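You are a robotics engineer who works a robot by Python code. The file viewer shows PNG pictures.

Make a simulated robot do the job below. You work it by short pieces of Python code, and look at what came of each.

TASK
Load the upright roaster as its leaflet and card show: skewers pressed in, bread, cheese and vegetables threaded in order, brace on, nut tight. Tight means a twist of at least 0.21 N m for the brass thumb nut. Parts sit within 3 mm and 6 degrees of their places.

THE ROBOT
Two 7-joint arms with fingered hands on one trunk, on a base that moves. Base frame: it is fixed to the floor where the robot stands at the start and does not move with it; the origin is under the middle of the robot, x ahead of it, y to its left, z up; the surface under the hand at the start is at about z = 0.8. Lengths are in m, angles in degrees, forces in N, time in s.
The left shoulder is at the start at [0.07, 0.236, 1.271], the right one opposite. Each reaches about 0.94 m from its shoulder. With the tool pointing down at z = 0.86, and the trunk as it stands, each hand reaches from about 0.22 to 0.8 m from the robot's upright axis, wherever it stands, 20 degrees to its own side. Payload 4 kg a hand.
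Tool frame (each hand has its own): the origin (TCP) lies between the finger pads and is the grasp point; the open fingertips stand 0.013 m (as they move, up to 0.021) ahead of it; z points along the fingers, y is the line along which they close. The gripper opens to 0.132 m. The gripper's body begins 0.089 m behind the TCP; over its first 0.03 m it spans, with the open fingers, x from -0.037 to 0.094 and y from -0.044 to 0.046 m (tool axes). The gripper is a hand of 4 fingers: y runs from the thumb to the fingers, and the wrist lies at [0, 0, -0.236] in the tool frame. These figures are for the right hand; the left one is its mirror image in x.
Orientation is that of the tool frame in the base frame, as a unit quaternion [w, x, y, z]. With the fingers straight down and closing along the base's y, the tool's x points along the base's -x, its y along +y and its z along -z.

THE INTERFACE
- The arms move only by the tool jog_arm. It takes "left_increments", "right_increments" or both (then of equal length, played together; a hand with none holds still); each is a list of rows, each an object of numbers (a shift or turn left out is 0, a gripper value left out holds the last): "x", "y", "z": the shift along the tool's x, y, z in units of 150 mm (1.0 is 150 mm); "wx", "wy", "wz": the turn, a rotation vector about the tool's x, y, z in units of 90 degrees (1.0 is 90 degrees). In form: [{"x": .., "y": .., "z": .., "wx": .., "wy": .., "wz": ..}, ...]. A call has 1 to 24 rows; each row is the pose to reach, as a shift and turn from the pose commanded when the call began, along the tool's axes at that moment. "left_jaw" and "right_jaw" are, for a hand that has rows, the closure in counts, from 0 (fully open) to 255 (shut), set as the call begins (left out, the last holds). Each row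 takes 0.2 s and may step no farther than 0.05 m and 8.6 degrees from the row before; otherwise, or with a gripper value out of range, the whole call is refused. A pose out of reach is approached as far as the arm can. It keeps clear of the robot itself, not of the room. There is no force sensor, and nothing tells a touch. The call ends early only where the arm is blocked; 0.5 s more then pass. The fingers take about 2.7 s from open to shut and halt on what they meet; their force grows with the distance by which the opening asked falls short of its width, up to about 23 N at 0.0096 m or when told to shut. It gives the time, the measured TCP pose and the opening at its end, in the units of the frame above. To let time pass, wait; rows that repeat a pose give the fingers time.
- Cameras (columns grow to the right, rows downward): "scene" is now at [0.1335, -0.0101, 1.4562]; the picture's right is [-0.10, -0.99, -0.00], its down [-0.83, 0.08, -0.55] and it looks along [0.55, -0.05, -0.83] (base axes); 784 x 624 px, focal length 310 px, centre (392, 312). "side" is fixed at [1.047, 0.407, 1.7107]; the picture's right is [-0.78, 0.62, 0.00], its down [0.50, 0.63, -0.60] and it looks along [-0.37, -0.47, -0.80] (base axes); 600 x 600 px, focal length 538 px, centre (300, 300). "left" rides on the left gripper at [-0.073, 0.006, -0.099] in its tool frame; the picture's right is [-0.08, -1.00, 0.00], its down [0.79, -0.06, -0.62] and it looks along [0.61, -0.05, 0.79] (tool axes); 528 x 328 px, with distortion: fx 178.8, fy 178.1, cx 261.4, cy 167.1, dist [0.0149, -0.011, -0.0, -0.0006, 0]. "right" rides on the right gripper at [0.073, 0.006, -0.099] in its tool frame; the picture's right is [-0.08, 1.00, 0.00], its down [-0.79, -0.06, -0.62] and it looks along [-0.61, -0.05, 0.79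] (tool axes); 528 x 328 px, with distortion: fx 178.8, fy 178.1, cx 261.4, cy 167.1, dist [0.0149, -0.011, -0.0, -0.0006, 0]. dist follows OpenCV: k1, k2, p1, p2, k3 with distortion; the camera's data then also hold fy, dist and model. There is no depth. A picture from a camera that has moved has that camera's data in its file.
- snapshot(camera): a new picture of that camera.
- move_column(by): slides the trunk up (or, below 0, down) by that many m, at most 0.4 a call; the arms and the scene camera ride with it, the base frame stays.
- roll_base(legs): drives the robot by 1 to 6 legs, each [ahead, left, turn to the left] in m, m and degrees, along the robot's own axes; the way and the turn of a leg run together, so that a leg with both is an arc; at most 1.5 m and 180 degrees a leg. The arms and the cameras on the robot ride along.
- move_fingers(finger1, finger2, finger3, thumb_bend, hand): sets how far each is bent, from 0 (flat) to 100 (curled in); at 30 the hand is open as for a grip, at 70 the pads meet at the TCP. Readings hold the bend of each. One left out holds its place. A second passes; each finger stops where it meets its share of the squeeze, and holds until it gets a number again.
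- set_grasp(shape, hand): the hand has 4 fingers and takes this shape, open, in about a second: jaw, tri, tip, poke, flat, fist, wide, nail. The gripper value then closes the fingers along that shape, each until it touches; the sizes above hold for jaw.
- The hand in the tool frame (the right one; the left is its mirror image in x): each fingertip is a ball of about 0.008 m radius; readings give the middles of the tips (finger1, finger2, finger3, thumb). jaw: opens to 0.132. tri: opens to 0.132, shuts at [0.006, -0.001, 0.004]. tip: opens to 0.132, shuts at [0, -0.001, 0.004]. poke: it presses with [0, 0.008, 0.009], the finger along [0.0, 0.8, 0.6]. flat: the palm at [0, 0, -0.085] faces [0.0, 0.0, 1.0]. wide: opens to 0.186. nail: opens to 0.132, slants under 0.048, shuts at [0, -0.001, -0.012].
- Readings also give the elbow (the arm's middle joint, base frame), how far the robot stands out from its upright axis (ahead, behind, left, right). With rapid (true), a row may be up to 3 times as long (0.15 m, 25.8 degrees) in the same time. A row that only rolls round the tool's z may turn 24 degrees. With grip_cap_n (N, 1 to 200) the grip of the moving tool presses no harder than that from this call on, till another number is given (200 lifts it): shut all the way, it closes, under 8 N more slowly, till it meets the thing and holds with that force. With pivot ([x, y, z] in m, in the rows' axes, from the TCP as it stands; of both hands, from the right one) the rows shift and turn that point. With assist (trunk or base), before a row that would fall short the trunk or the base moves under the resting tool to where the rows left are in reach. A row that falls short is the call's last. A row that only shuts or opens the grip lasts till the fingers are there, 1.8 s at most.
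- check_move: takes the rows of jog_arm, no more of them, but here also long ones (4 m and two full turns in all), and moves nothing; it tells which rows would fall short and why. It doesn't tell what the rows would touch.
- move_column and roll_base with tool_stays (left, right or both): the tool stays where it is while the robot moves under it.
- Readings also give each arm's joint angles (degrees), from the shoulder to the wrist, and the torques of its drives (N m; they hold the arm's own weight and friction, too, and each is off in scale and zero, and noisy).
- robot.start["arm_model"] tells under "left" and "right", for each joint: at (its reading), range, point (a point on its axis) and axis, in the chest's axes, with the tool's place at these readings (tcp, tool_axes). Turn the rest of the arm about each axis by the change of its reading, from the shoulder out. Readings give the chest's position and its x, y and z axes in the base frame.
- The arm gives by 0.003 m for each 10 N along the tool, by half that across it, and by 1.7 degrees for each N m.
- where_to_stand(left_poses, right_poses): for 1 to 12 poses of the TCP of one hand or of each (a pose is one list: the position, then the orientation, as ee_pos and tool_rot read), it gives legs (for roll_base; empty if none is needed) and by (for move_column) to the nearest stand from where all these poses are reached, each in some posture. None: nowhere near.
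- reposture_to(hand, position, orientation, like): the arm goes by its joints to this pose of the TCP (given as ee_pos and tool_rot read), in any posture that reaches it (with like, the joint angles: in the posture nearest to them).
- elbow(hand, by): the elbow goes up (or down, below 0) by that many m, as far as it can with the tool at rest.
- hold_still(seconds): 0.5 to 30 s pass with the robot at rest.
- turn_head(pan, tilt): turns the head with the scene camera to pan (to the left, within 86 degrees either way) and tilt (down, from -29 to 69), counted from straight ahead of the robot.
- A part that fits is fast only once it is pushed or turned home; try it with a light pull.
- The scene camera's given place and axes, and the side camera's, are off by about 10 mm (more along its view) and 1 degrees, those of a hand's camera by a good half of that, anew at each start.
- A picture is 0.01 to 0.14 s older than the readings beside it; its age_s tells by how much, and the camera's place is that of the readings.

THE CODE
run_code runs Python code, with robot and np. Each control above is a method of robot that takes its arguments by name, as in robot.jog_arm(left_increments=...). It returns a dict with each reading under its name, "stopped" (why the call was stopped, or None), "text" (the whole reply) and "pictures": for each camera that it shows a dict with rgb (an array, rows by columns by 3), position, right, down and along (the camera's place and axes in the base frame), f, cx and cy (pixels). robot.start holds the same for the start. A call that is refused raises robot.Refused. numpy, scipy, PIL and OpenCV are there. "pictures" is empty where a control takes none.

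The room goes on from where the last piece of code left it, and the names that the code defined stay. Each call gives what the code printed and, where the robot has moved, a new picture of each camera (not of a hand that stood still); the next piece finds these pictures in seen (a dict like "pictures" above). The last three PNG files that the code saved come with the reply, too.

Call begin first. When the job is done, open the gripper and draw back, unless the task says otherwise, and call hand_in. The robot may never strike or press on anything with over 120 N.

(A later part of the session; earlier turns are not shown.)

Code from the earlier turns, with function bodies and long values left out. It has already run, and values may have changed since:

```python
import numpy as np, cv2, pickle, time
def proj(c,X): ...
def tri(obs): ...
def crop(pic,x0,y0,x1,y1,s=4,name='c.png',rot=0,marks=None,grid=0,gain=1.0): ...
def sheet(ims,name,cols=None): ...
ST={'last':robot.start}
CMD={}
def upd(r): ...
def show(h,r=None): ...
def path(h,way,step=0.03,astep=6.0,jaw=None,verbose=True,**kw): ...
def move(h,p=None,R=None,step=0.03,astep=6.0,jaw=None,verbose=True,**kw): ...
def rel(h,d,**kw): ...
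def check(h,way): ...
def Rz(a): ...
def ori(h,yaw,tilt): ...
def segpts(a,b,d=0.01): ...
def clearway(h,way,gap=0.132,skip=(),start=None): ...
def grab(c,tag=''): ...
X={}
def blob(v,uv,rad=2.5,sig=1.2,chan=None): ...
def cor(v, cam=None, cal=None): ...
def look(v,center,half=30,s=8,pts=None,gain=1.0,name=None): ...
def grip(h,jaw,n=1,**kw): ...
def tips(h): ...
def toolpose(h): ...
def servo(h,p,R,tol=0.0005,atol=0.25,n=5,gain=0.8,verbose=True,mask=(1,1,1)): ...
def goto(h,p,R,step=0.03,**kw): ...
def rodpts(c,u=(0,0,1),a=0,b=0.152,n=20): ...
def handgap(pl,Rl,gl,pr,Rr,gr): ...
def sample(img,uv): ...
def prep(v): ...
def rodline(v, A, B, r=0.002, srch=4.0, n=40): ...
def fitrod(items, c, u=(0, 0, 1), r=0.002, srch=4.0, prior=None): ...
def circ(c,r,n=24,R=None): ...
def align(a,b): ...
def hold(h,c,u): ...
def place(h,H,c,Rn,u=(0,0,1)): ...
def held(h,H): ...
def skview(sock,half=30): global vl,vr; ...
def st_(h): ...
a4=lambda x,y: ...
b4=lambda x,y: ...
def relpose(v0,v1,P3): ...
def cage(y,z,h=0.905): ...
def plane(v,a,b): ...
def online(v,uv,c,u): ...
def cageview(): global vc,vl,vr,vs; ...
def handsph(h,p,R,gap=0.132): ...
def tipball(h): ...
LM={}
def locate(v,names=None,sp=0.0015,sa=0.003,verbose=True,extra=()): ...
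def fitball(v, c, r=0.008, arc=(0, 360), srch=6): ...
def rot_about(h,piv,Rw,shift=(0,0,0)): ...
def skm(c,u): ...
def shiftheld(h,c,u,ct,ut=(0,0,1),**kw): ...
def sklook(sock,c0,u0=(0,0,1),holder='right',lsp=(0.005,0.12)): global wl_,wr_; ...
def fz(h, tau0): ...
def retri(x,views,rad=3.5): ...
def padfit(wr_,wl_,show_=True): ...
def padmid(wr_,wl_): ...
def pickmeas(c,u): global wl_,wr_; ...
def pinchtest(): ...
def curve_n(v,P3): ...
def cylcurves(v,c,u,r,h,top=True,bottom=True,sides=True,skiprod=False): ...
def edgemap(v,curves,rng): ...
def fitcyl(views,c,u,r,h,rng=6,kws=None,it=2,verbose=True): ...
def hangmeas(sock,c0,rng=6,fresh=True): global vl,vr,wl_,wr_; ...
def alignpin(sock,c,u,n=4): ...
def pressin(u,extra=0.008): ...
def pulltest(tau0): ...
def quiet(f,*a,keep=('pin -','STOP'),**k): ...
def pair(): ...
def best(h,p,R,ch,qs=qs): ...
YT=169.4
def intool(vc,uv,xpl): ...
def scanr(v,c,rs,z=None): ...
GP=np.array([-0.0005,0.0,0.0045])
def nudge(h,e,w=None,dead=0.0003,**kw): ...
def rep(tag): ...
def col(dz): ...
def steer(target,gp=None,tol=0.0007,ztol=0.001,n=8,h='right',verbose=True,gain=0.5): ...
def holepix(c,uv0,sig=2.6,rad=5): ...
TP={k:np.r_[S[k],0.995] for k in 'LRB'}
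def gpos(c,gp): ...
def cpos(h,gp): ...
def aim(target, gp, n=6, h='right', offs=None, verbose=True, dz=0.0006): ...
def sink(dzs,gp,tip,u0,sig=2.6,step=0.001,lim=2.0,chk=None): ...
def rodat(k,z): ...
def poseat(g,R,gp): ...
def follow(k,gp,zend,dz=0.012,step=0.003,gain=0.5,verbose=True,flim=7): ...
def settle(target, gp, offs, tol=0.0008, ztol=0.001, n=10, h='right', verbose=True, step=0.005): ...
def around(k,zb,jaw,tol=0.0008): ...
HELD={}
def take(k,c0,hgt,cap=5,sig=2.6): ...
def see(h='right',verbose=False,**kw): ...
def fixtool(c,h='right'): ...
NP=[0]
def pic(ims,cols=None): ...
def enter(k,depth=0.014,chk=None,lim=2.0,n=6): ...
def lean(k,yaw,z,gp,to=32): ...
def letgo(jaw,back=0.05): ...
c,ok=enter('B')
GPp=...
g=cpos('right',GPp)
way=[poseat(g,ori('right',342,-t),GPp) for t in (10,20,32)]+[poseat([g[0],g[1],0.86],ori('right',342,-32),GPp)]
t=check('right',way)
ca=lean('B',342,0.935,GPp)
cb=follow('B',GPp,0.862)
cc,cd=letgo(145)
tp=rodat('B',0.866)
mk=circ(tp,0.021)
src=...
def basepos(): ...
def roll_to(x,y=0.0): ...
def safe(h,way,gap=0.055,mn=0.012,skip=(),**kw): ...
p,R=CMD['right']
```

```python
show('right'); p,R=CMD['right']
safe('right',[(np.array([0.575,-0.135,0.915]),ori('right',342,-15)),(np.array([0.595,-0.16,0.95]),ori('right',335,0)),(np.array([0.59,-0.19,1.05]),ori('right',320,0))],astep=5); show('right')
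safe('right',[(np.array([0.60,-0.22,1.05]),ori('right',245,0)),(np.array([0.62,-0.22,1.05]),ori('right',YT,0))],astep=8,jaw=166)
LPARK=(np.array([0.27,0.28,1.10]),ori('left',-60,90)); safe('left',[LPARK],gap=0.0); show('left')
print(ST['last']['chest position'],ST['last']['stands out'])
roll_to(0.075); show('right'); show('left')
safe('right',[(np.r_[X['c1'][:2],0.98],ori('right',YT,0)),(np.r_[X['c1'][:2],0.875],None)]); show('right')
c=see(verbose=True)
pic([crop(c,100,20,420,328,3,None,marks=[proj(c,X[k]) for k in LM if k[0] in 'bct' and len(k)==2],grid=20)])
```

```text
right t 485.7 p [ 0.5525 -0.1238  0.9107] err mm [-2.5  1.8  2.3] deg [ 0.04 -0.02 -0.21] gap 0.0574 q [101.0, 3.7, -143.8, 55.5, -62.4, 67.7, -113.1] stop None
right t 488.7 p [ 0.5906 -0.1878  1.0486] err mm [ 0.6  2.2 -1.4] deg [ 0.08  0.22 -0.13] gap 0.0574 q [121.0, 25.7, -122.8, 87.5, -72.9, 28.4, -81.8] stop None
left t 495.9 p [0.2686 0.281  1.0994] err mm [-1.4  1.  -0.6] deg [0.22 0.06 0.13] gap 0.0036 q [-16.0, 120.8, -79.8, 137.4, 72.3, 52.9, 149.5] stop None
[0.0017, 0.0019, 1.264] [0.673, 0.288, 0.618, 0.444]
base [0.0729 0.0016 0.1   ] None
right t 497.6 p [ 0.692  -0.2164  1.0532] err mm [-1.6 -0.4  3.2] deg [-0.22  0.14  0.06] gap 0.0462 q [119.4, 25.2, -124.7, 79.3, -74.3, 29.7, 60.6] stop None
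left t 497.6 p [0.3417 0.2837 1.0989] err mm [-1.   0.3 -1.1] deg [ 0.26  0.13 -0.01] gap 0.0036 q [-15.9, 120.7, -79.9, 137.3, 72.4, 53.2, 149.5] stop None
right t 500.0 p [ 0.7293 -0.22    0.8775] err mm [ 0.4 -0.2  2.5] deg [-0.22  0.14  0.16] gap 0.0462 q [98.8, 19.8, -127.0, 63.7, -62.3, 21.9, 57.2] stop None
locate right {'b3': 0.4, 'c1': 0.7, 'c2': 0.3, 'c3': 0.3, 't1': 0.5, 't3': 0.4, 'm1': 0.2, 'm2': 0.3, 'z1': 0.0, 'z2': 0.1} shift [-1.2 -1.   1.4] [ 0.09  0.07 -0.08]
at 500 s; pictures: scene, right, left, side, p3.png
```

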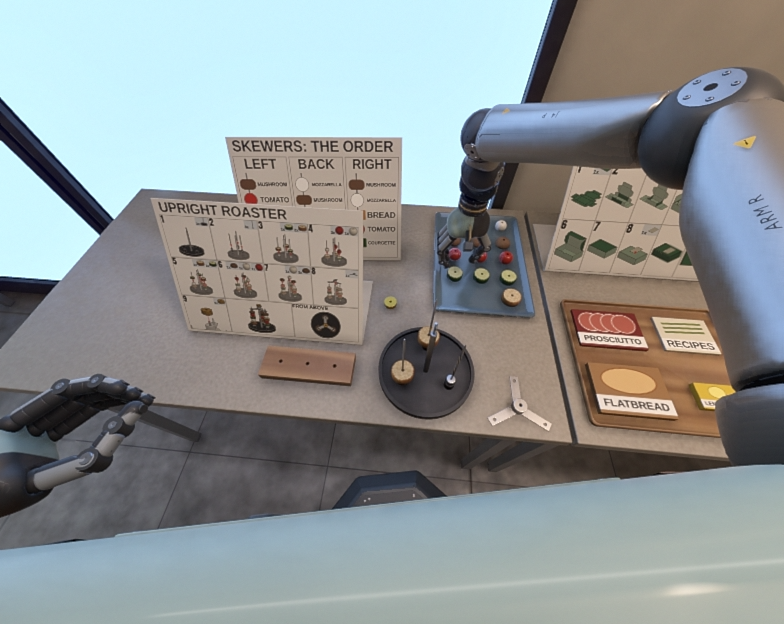

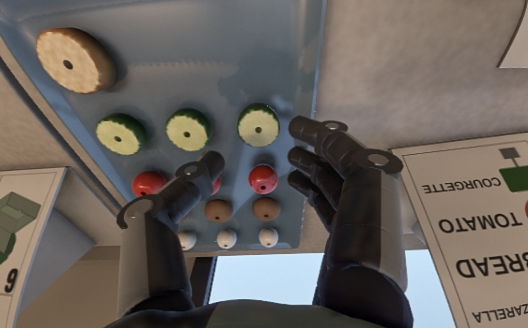

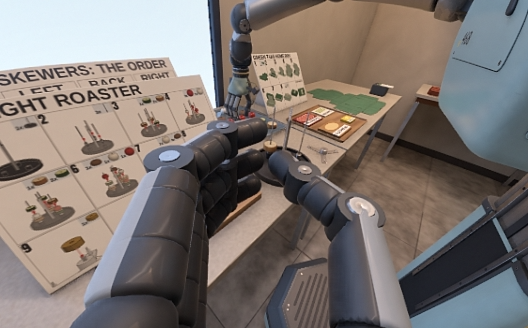

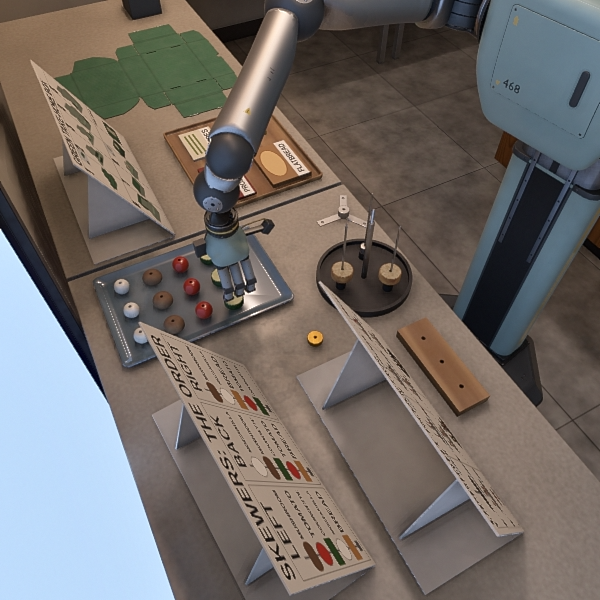

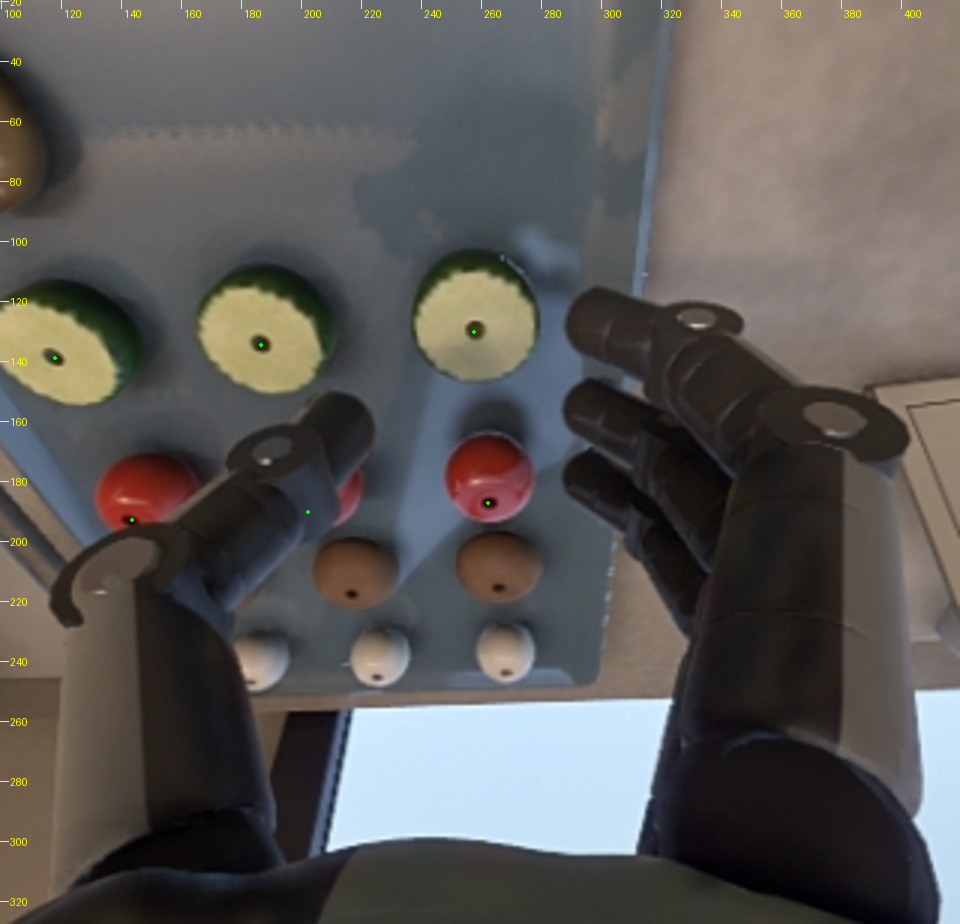

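```python
c0=around('c1',0.8165,167); cs=take('c1',c0,0.019)
ims=[crop(x,205,110,320,210,4,None,grid=10) for x in cs[::2]]
assert np.abs(HELD['px']-[254.5,165.5]).max()<4
safe('right',[(np.r_[X['c1'][:2],0.96],None),(np.array([0.64,-0.21,1.05]),ori('right',200,0))],gap=0.045,astep=8)
roll_to(0.0)
YR=258
safe('right',[(np.r_[TP['R'][:2],1.05],ori('right',YR,0))],gap=0.045,astep=8); show('right')
def hover(k,h=0.012):
    c=see(); tgt=TP[k]+[0,0,h]; e=tgt-gpos(c,HELD['bot']); rel('right',[e[0],e[1],0],verbose=False); rel('right',[0,0,e[2]],step=0.008,verbose=False)
    c=see(verbose=True); vs=locate(cor(grab('scene')),verbose=False); vd=locate(cor(grab('side')),verbose=False)
    top=gpos(c,HELD['top']); bot=gpos(c,HELD['bot']); print('hover',((bot-TP[k])*1e3).round(1))
    mk=np.vstack([[top]]+[segpts(X['sock'+j],TP[j],0.02) for j in 'LRB'])
    return [look(c,bot,66,3,pts=mk,gain=1.2),look(vs,bot,22,9,pts=mk,gain=1.3),look(vd,bot,22,9,pts=mk,gain=1.3)]
ims+=hover('R'); pic(ims,3)
g=rodat('R',0.935); way=[poseat(g,ori('right',YR,-t),GP) for t in (0,16,32)]+[poseat(rodat('R',0.86),ori('right',YR,-32),GP)]
print(check('right',way)[:60],clearway('right',way,0.045))
```

```text
settle 3 [[-1.4, -1.0, 33.5], [0.2, -1.3, -1.5], [-0.5, -0.5, -0.7]]
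settle 2 [[-0.5, -0.5, 11.2], [0.1, -0.5, 0.9]]
settle 3 [[0.0, -0.5, 12.7], [0.2, 0.9, 0.0], [0.4, 0.3, -0.4]]
right gap 0.0293 bend [66.0, 59.0, 67.0, 58.0] tips [[23.3, 14.8, 4.1], [0.1, 27.0, 4.6], [-23.2, 13.1, 4.7], [-0.5, -29.4, 4.1]]
hole px [253.4375 165.4375] [254.3125 165.6875] [253.4375 165.6875]
top in tool [-0.1 -0.5 -3.5]
base [ 0.0022  0.0008 -0.1   ] None
right t 514.9 p [ 0.4326 -0.146   1.0508] err mm [ 1.5 -2.4  0.8] deg [-0.18  0.59  0.39] gap 0.0291 q [127.8, 33.3, -116.9, 124.3, -68.8, 23.3, 9.5] stop None
locate right {'c2': 0.3, 't1': 0.3, 'nut': 0.1, 'k0': 0.8, 'k2': 0.2} shift [ 0.5 -0.1  1.7] [ 0.04 -0.07  0.02]
hover [-0.9 -0.8 14.2]
every row is in reach
right fingertips at the last pose, as  {'skR': 0.017, 'rim': 0.018, 'post': 0.019, 'table': 0.038}
at 517 s; pictures: scene, right, left, side, p4.png
```

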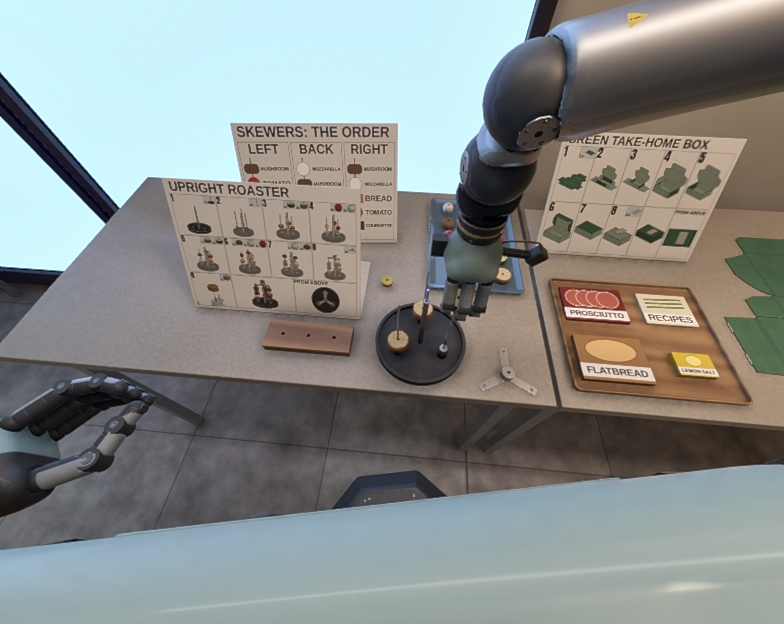

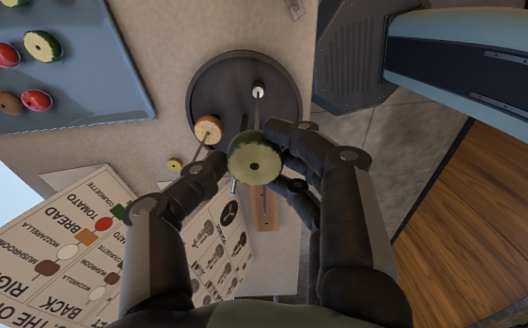

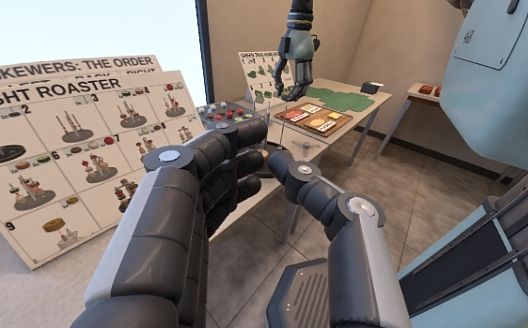

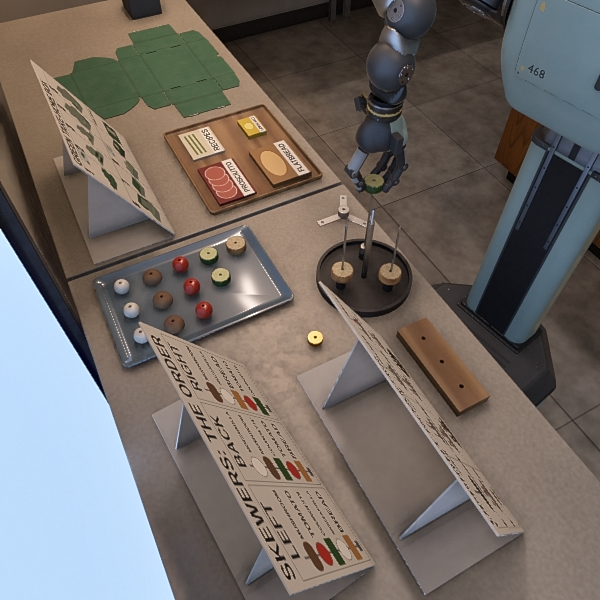

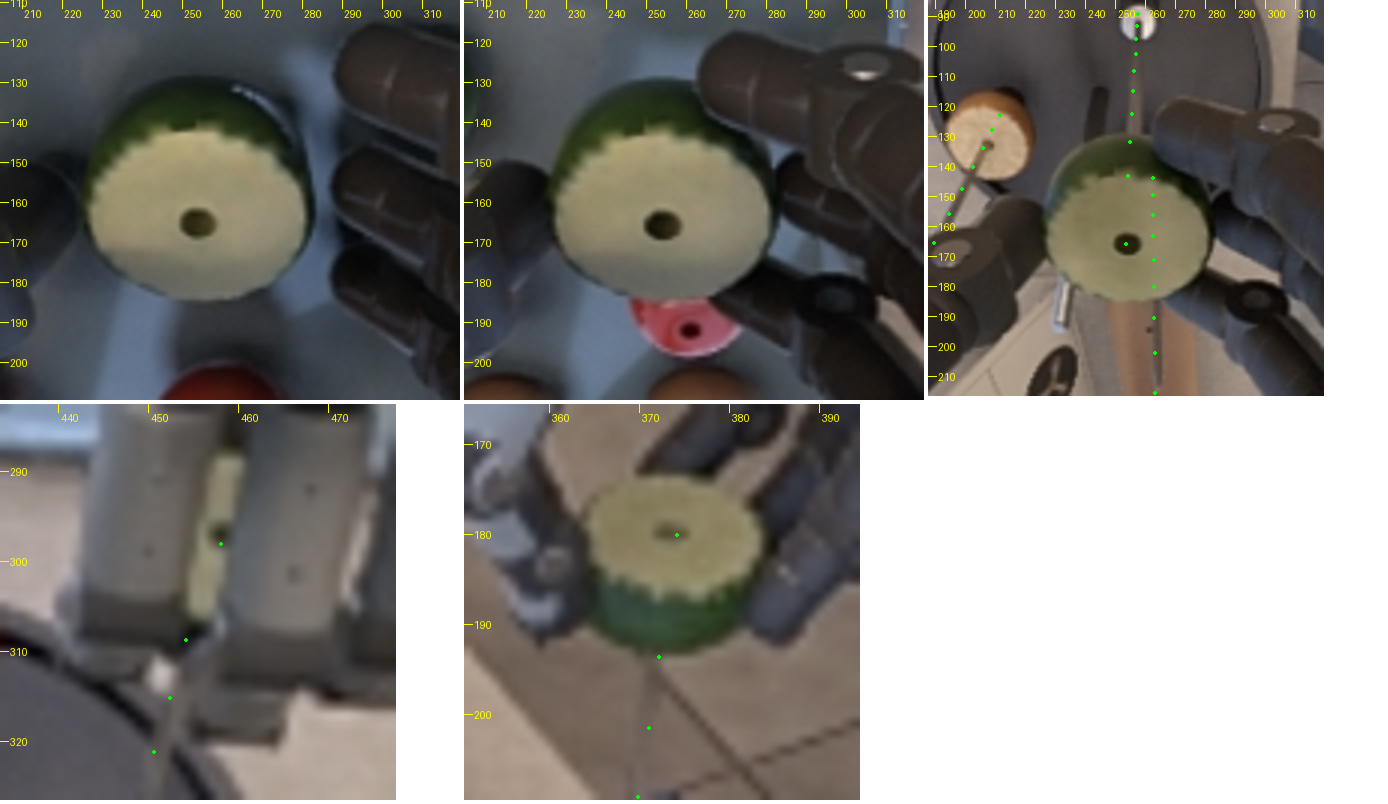

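```python
src='''
STACK={'L':0.866,'B':0.866,'R':0.8445}
def rodoff(c,k,z0=None,z1=None):
    # sideways shift of the rod against where the located camera expects it (world vector)
    z0=STACK[k]+0.012 if z0 is None else z0; z1=0.962 if z1 is None else z1
    o=rodline(c,rodat(k,z0),rodat(k,z1),srch=3.0)
    if o is None: return None,0
    n=plane(c,o[0],o[1]); P=rodat(k,z0+0.7*(z1-z0)); return -n*(n@(P-c['position'])),o[4]
def enter(k,depth=0.014,lim=2.0,n=6,bias=None):
    gp=HELD['bot']; c,offs=aim(TP[k]+[0,0,0.006],gp,n=3,verbose=False,dz=0.001)
    if bias is None:
        B=[]
        for i in range(3):
            rel('right',[0,0,0.0004*(-1)**i],verbose=False); c=see(); offs.append(gpos(c,gp)-cpos('right',gp)); b,s=rodoff(c,k,z1=0.97); B.append(np.r_[b,s])
        B=np.array(B); print('rod offs',(B*[1e3,1e3,1e3,1]).round(2).tolist()); bias=np.median(B[:,:3],0)*[1,1,0]
        if np.linalg.norm(bias)>0.002: bias*=0
    T=TP[k]+bias
    c,offs=aim(T+[0,0,0.005],gp,n=n-4,verbose=False,dz=0.001,offs=offs); m0=np.mean(offs,0)
    u0,_=blob(c,HELD['px'],5,HELD['sig']); print('aim',((gpos(c,gp)-T)*1e3).round(1),'sd',(np.std(offs,0)*1e3).round(1),'hole px',u0,HELD['px'])
    z=0.005; log=[]; tau0=np.array(ST['last']['right_joint torques']); ok=True
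    while z>-depth+1e-4:
        z=max(-depth,z-0.004); m=np.mean(offs[-5:],0); m[2]=m0[2]
        rel('right',T+[0,0,z]-m-cpos('right',gp),step=0.001,verbose=False); c=see(); offs.append(gpos(c,gp)-cpos('right',gp))
        u,s=blob(c,u0,6,HELD['sig']); d=None if u is None else (u-u0).round(1).tolist()
        log.append((((gpos(c,gp)-T)*1e3).round(1).tolist(),d,float(fz('right',tau0)[2])))
        if d is None or abs(d[1])>lim or abs(d[0])>lim+1.5 or log[-1][2]>6: ok=False; break
    print('enter',ok,log); return c,ok
'''
open('lib10.py','a').write(src); exec(src)
c=see(); print(rodoff(c,'R',z1=0.97))
c,ok=enter('R')
if ok:
    GPp=np.r_[HELD['top'][:2],0.0045]; cb=follow('R',GPp,0.935); tips('right')
    pic([look(c,gpos(c,GPp),55,4,gain=1.3),look(cb,gpos(cb,GPp),55,4,gain=1.3)])
```

```text
(array([-0.0009,  0.0003, -0.    ]), 0.24335725024043323)
rod offs [[-1.38, 0.49, -0.01, 0.23], [-1.38, 0.49, -0.01, 0.23], [-1.21, 0.44, -0.01, 0.24]]
aim [0.3 0.4 5. ] sd [0.6 0.9 0.4] hole px [254.3125 165.8125] [253.4375 165.6875]
enter True [([-0.1, -0.6, 1.2], [0.0, 0.5], 2.0), ([-0.1, -0.8, -2.2], [0.0, 0.5], 1.2), ([0.3, -0.1, -5.4], [0.0, 0.5], 2.2), ([0.1, 0.1, -9.4], [0.0, 0.5], 1.2), ([-0.0, -0.5, -13.3], [0.0, 0.5], 1.2)]
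follow [([-1.2, -0.2], 0.982, -1.6), ([-2.0, -1.1], 0.97, -1.3), ([0.1, 0.9], 0.956, 1.5), ([-0.3, -0.0], 0.945, -0.6), ([0.8, 2.2], 0.934, -3.0)]
right gap 0.0289 bend [66.0, 59.0, 67.0, 58.0] tips [[23.0, 14.1, 5.8], [0.3, 27.1, 5.1], [-23.2, 13.1, 4.7], [-0.5, -29.4, 4.1]]
at 534 s; pictures: scene, right, side, p5.png
```

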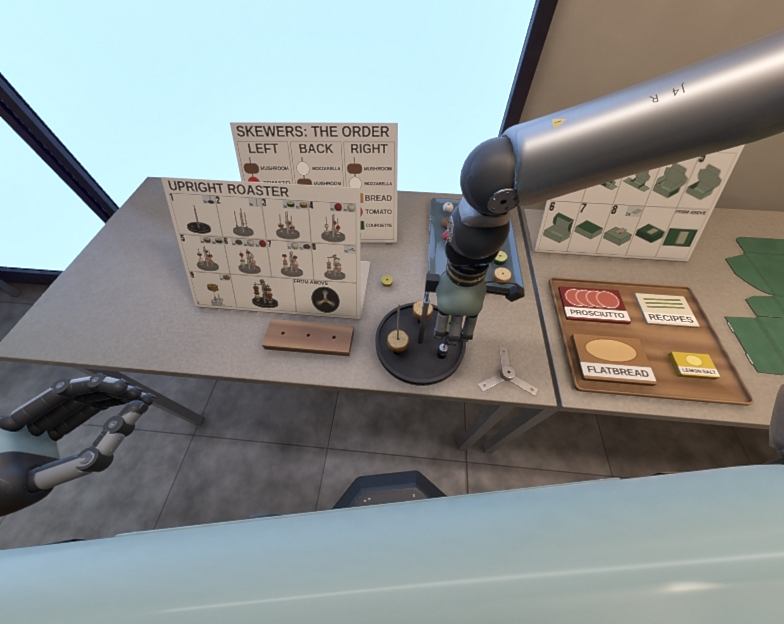

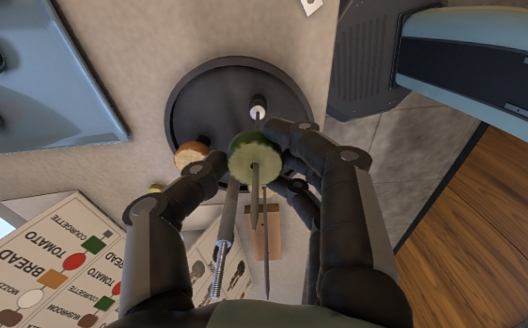

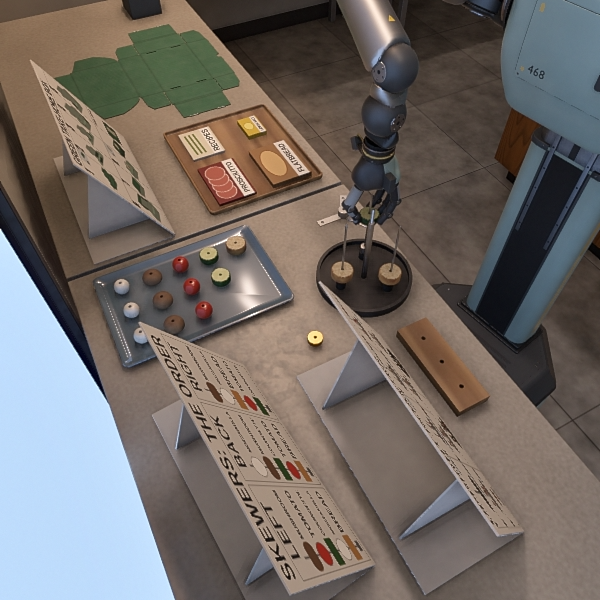

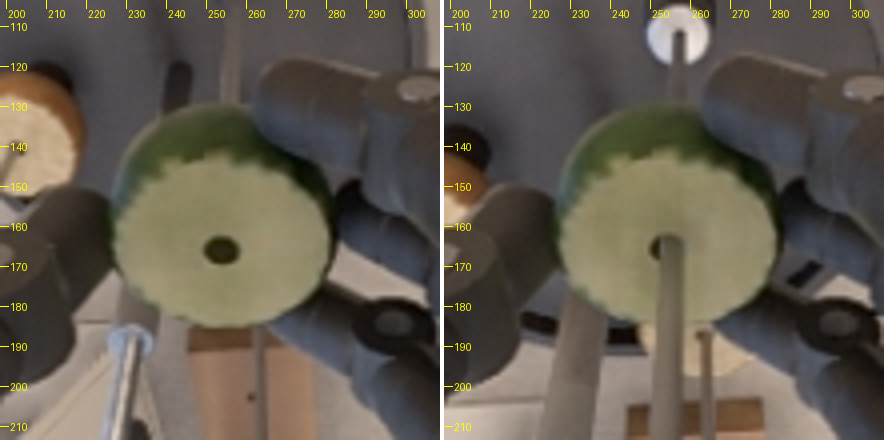

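```python
TP['R']=TP['R']+[-0.0004,0,0]
ca=lean('R',YR,0.935,GPp); cb=follow('R',GPp,0.8595)
assert abs(gpos(cb,GPp)[2]-0.86)<0.005
cc,cd=letgo(155); STACK['R']=0.8635
tp=rodat('R',0.8635); mk=circ(tp,0.019)
ims=[look(cb,gpos(cb,GPp),60,4,gain=1.3),look(cd,tp,60,4,gain=1.3,pts=mk)]
p,R=CMD['right']
safe('right',[(p+[-0.003,-0.03,0.01],ori('right',YR,-15)),(p+[0,-0.06,0.05],ori('right',YR,0)),(np.array([0.45,-0.30,1.05]),ori('right',240,0)),(np.array([0.45,-0.42,1.03]),ori('right',YT-25,0))],astep=7); show('right')
vd=locate(cor(grab('side')),verbose=False)
def box(x0,x1,y,z): return np.vstack([segpts([x1,-y,z],[x1,y,z],0.02),segpts([x0,y,z],[x1,y,z],0.02)])
mk=[tuple(u)+((0,255,0),) for u in proj(vd,box(-0.1,0.1,0.1,0.8))]+[tuple(u)+((255,0,0),) for u in proj(vd,box(-0.1,0.15,0.15,1.05))]+[tuple(u)+((255,255,0),) for u in proj(vd,box(-0.1,0.1,0.1,0.25))]
ims.append(crop(vd,420,0,600,400,2,None,marks=mk)); pic(ims)
```

```text
follow [([-0.0, 1.7], 0.925, -0.9), ([-0.8, -0.1], 0.912, -0.6), ([0.7, -1.1], 0.899, -5.3), ([1.2, 2.1], 0.888, 2.0), ([-0.0, 1.2], 0.876, -2.7), ([-0.6, -1.9], 0.864, -0.2), ([0.5, -0.6], 0.859, -1.0)]
right gap 0.0516 bend [54.0, 55.0, 54.0, 54.0] tips [[23.1, 34.0, 5.5], [0.5, 33.1, 4.9], [-23.2, 34.9, 4.8], [0.4, -36.0, 2.7]]
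right t 558.5 p [ 0.4487 -0.4199  1.0327] err mm [-1.3  0.1  2.7] deg [-0.37  0.36  0.32] gap 0.0516 q [137.0, 67.2, -134.1, 111.9, -84.7, 15.2, 74.0] stop None
at 558 s; pictures: scene, right, left, side, p6.png
```

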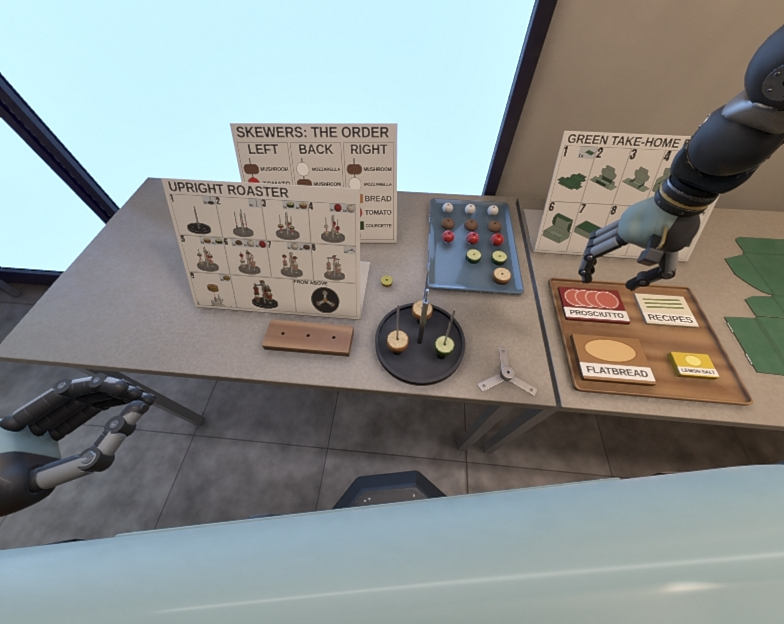

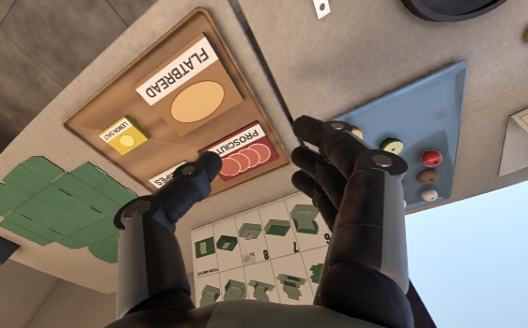

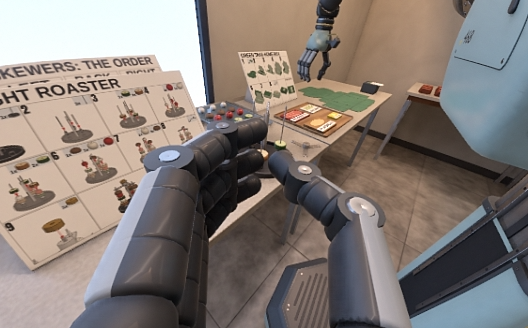

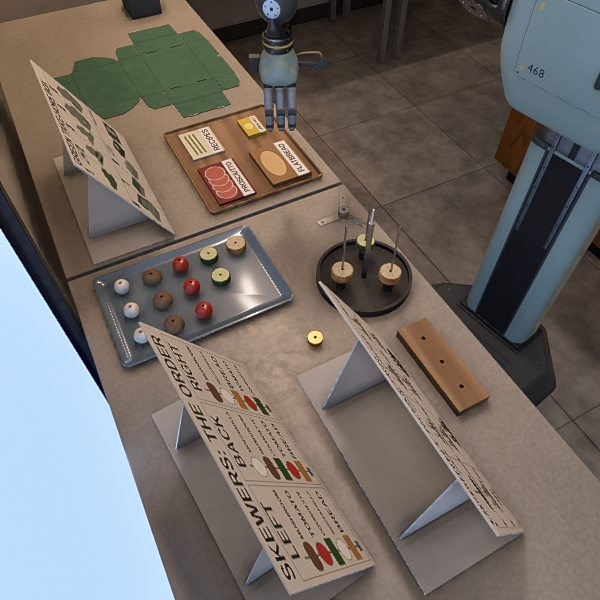

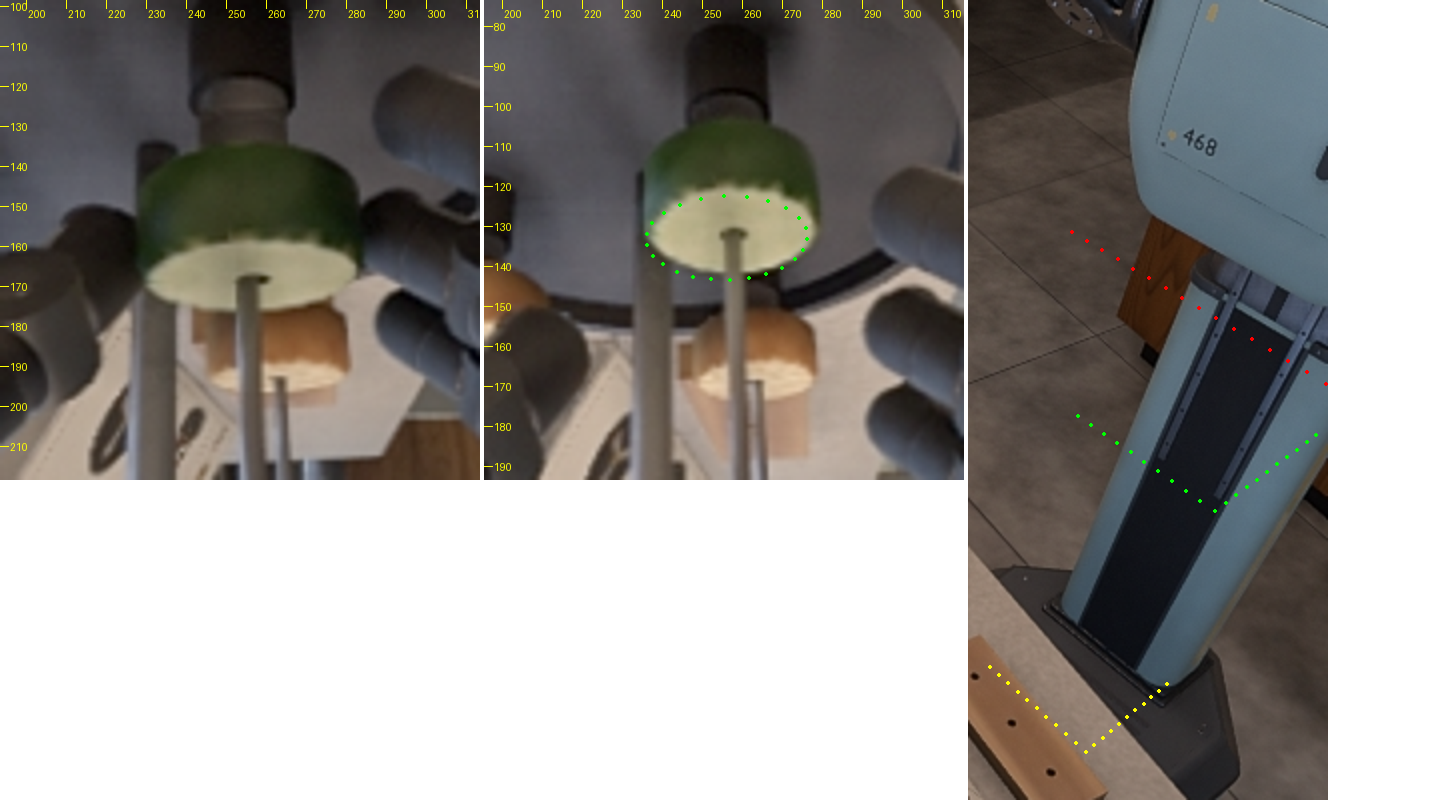

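```python
SH=np.array([0.52,-0.30,1.04])
safe('right',[(SH,ori('right',YT,0))],jaw=176); show('right')
roll_to(0.15); va=cor(grab('side')); vb_=cor(grab('left'))
print(ST['last']['stands out'])
pic([crop(va,300,0,600,450,2,None),crop(vb_,200,0,528,328,2,None)])
```

```text
right t 560.5 p [ 0.5233 -0.2993  1.0402] err mm [3.3 0.7 0.2] deg [-0.22  0.14  0.27] gap 0.0416 q [128.0, 45.3, -128.6, 104.9, -74.0, 22.3, 64.2] stop None
base [ 0.147 -0.002  0.1  ] None
[0.576, 0.288, 0.618, 0.548]
at 563 s; pictures: scene, right, left, side, p7.png
```

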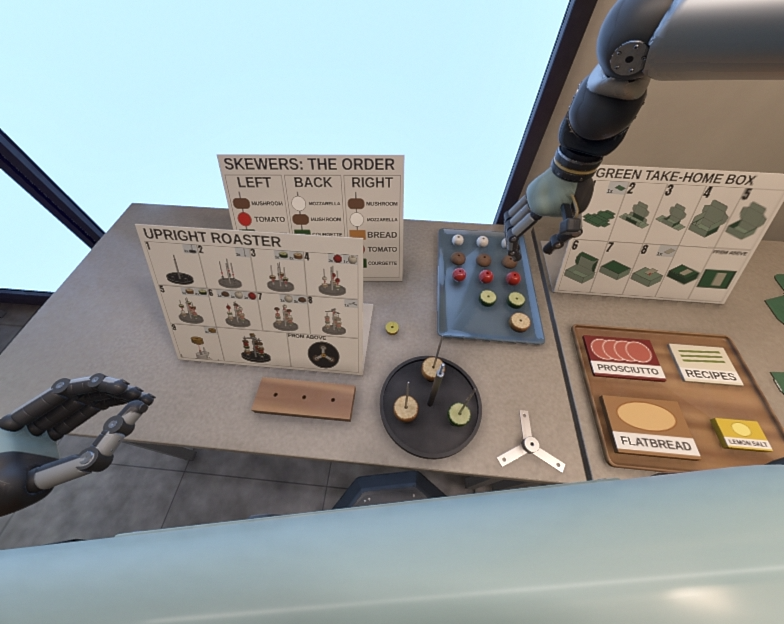

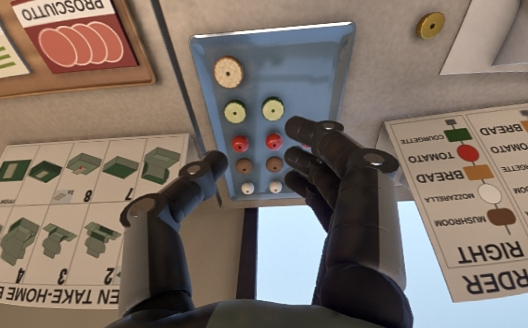

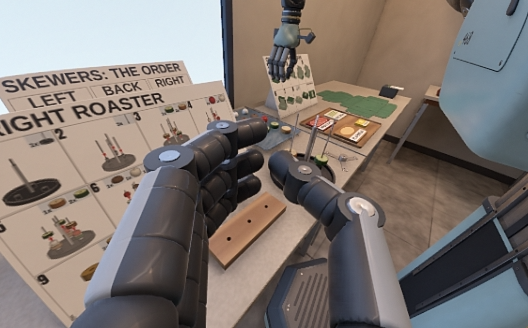

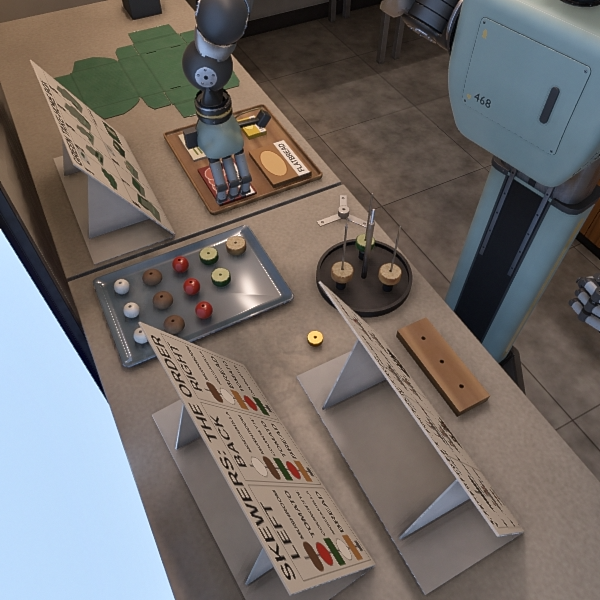

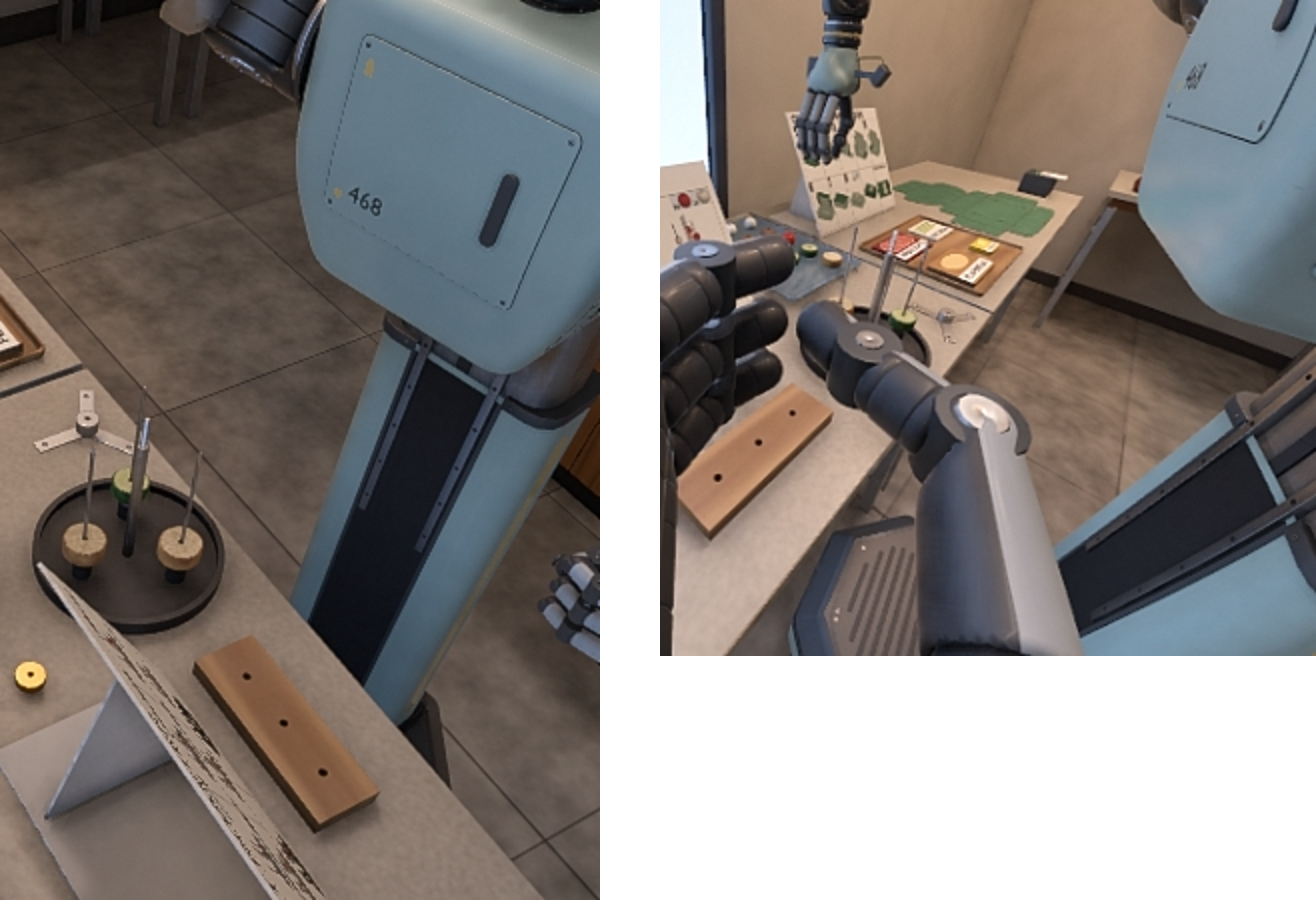

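```python
x,res=tri([(va,(465,100.5)),(vb_,(455,57.5))]); print('chest panel corner',x,res,'ahead of axis',x[0]-0.147)
assert x[0]-0.147<0.15 and x[2]>1.03
roll_to(0.255)
safe('right',[(np.r_[X['z1'][:2],0.96],ori('right',YT,0)),(np.r_[X['z1'][:2],0.875],None)],gap=0.042); show('right')
c=see(verbose=True); ims=[]
for k,zc in (('z1',0.8196),('z2',0.8196)):
    o=[(fitball(c,np.r_[X[k][:2],zc],r,srch=2),r) for r in np.arange(0.013,0.019,0.00025)]; (u0,U,s),r=max(o,key=lambda a:a[0][2])
    print(k,'r',round(r,5),round(s,2),'centre z',round(X[k][2]+online(c,u0,X[k],np.array([0,0,1.])),4))
pic([crop(c,150,30,370,200,5,None,marks=[proj(c,X[k]) for k in LM if k[0] in 'mz' and len(k)==2],grid=20)])
```

```text
chest panel corner [ 0.2728 -0.0965  1.159 ] [[-0.2, 0.3], [0.5, -0.3]] ahead of axis 0.12577044744077595
base [0.2529 0.002  0.2   ] None
right t 567.2 p [ 0.9243 -0.2583  0.8747] err mm [ 1.6 -2.  -0.3] deg [-0.22  0.14  0.27] gap 0.0416 q [96.8, 20.1, -126.9, 55.4, -63.9, 24.1, 49.2] stop None
locate right {'m1': 0.2, 'm2': 0.9, 'm3': 0.4, 'z1': 0.4, 'z2': 0.6, 'z3': 0.2} shift [-1.4 -1.6 -0.7] [-0.1   0.13 -0.12]
z1 r 0.016 0.57 centre z 0.8196
z2 r 0.01575 0.61 centre z 0.8199
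at 567 s; pictures: scene, right, left, side, p8.png
```

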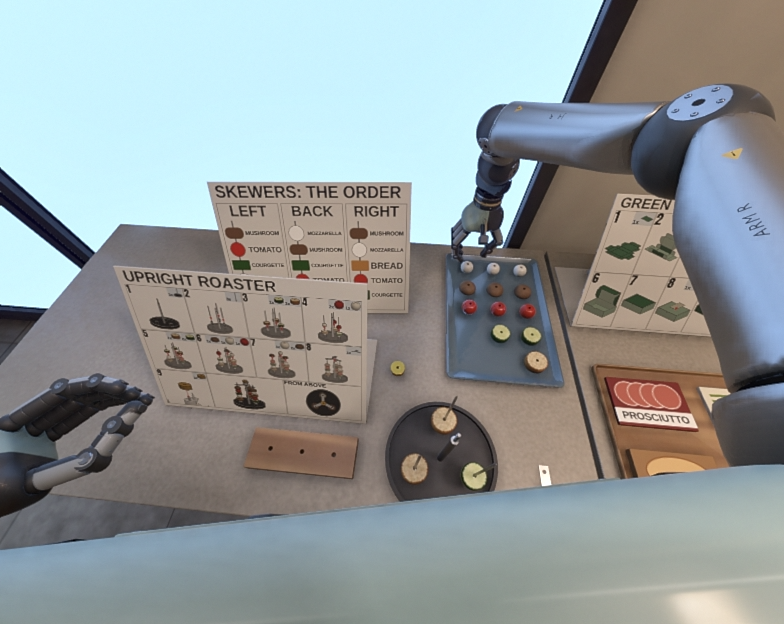

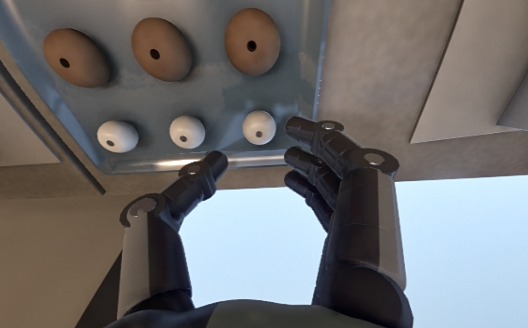

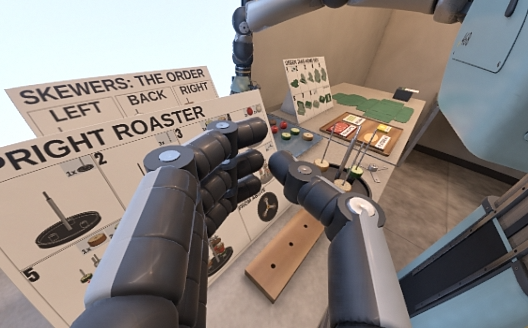

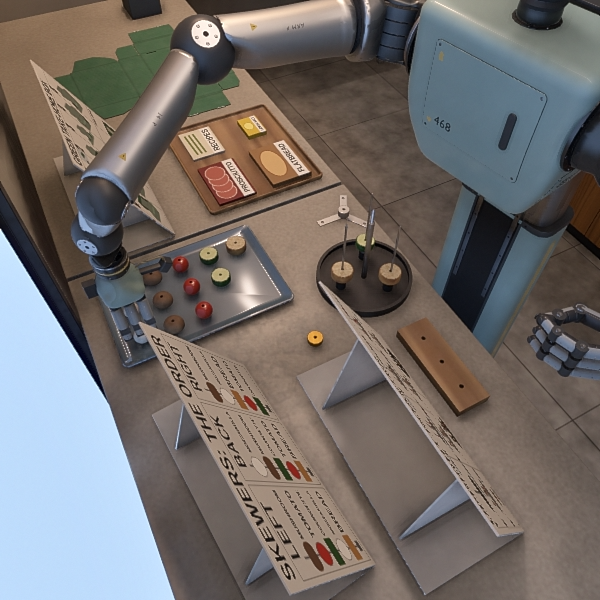

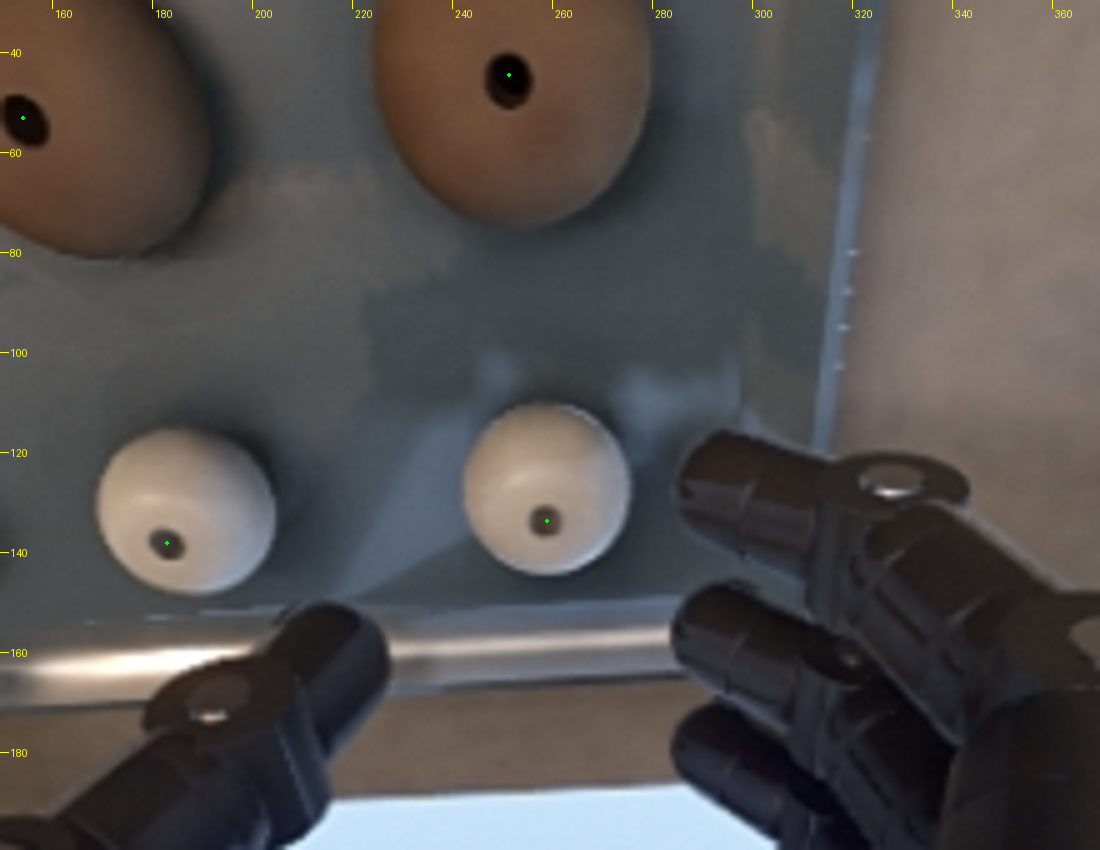

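```python
c0=around('z1',0.8185,178,tol=0.0007); cs=take('z1',c0,0.029,cap=4)
pic([crop(x,210,115,310,205,5,None,grid=10) for x in cs])
```

```text
settle 2 [[1.3, -3.8, 21.1], [-0.7, -1.0, -0.1]]
settle 2 [[-0.7, -1.2, 14.5], [-0.9, -0.4, 1.3]]
settle 3 [[-0.8, -0.8, 15.7], [-0.4, 1.1, 1.4], [0.1, 0.3, 0.5]]
right gap 0.0177 bend [71.0, 61.0, 70.0, 62.0] tips [[23.2, 6.3, 3.8], [-0.2, 21.5, 6.0], [-22.9, 7.3, 4.7], [0.7, -23.4, 3.4]]
hole px [253.1875 170.5625] [254.6875 170.3125] [254.6875 169.5625]
top in tool [ 0.3  0.6 -8.5]
at 576 s; pictures: scene, right, left, side, p9.png
```

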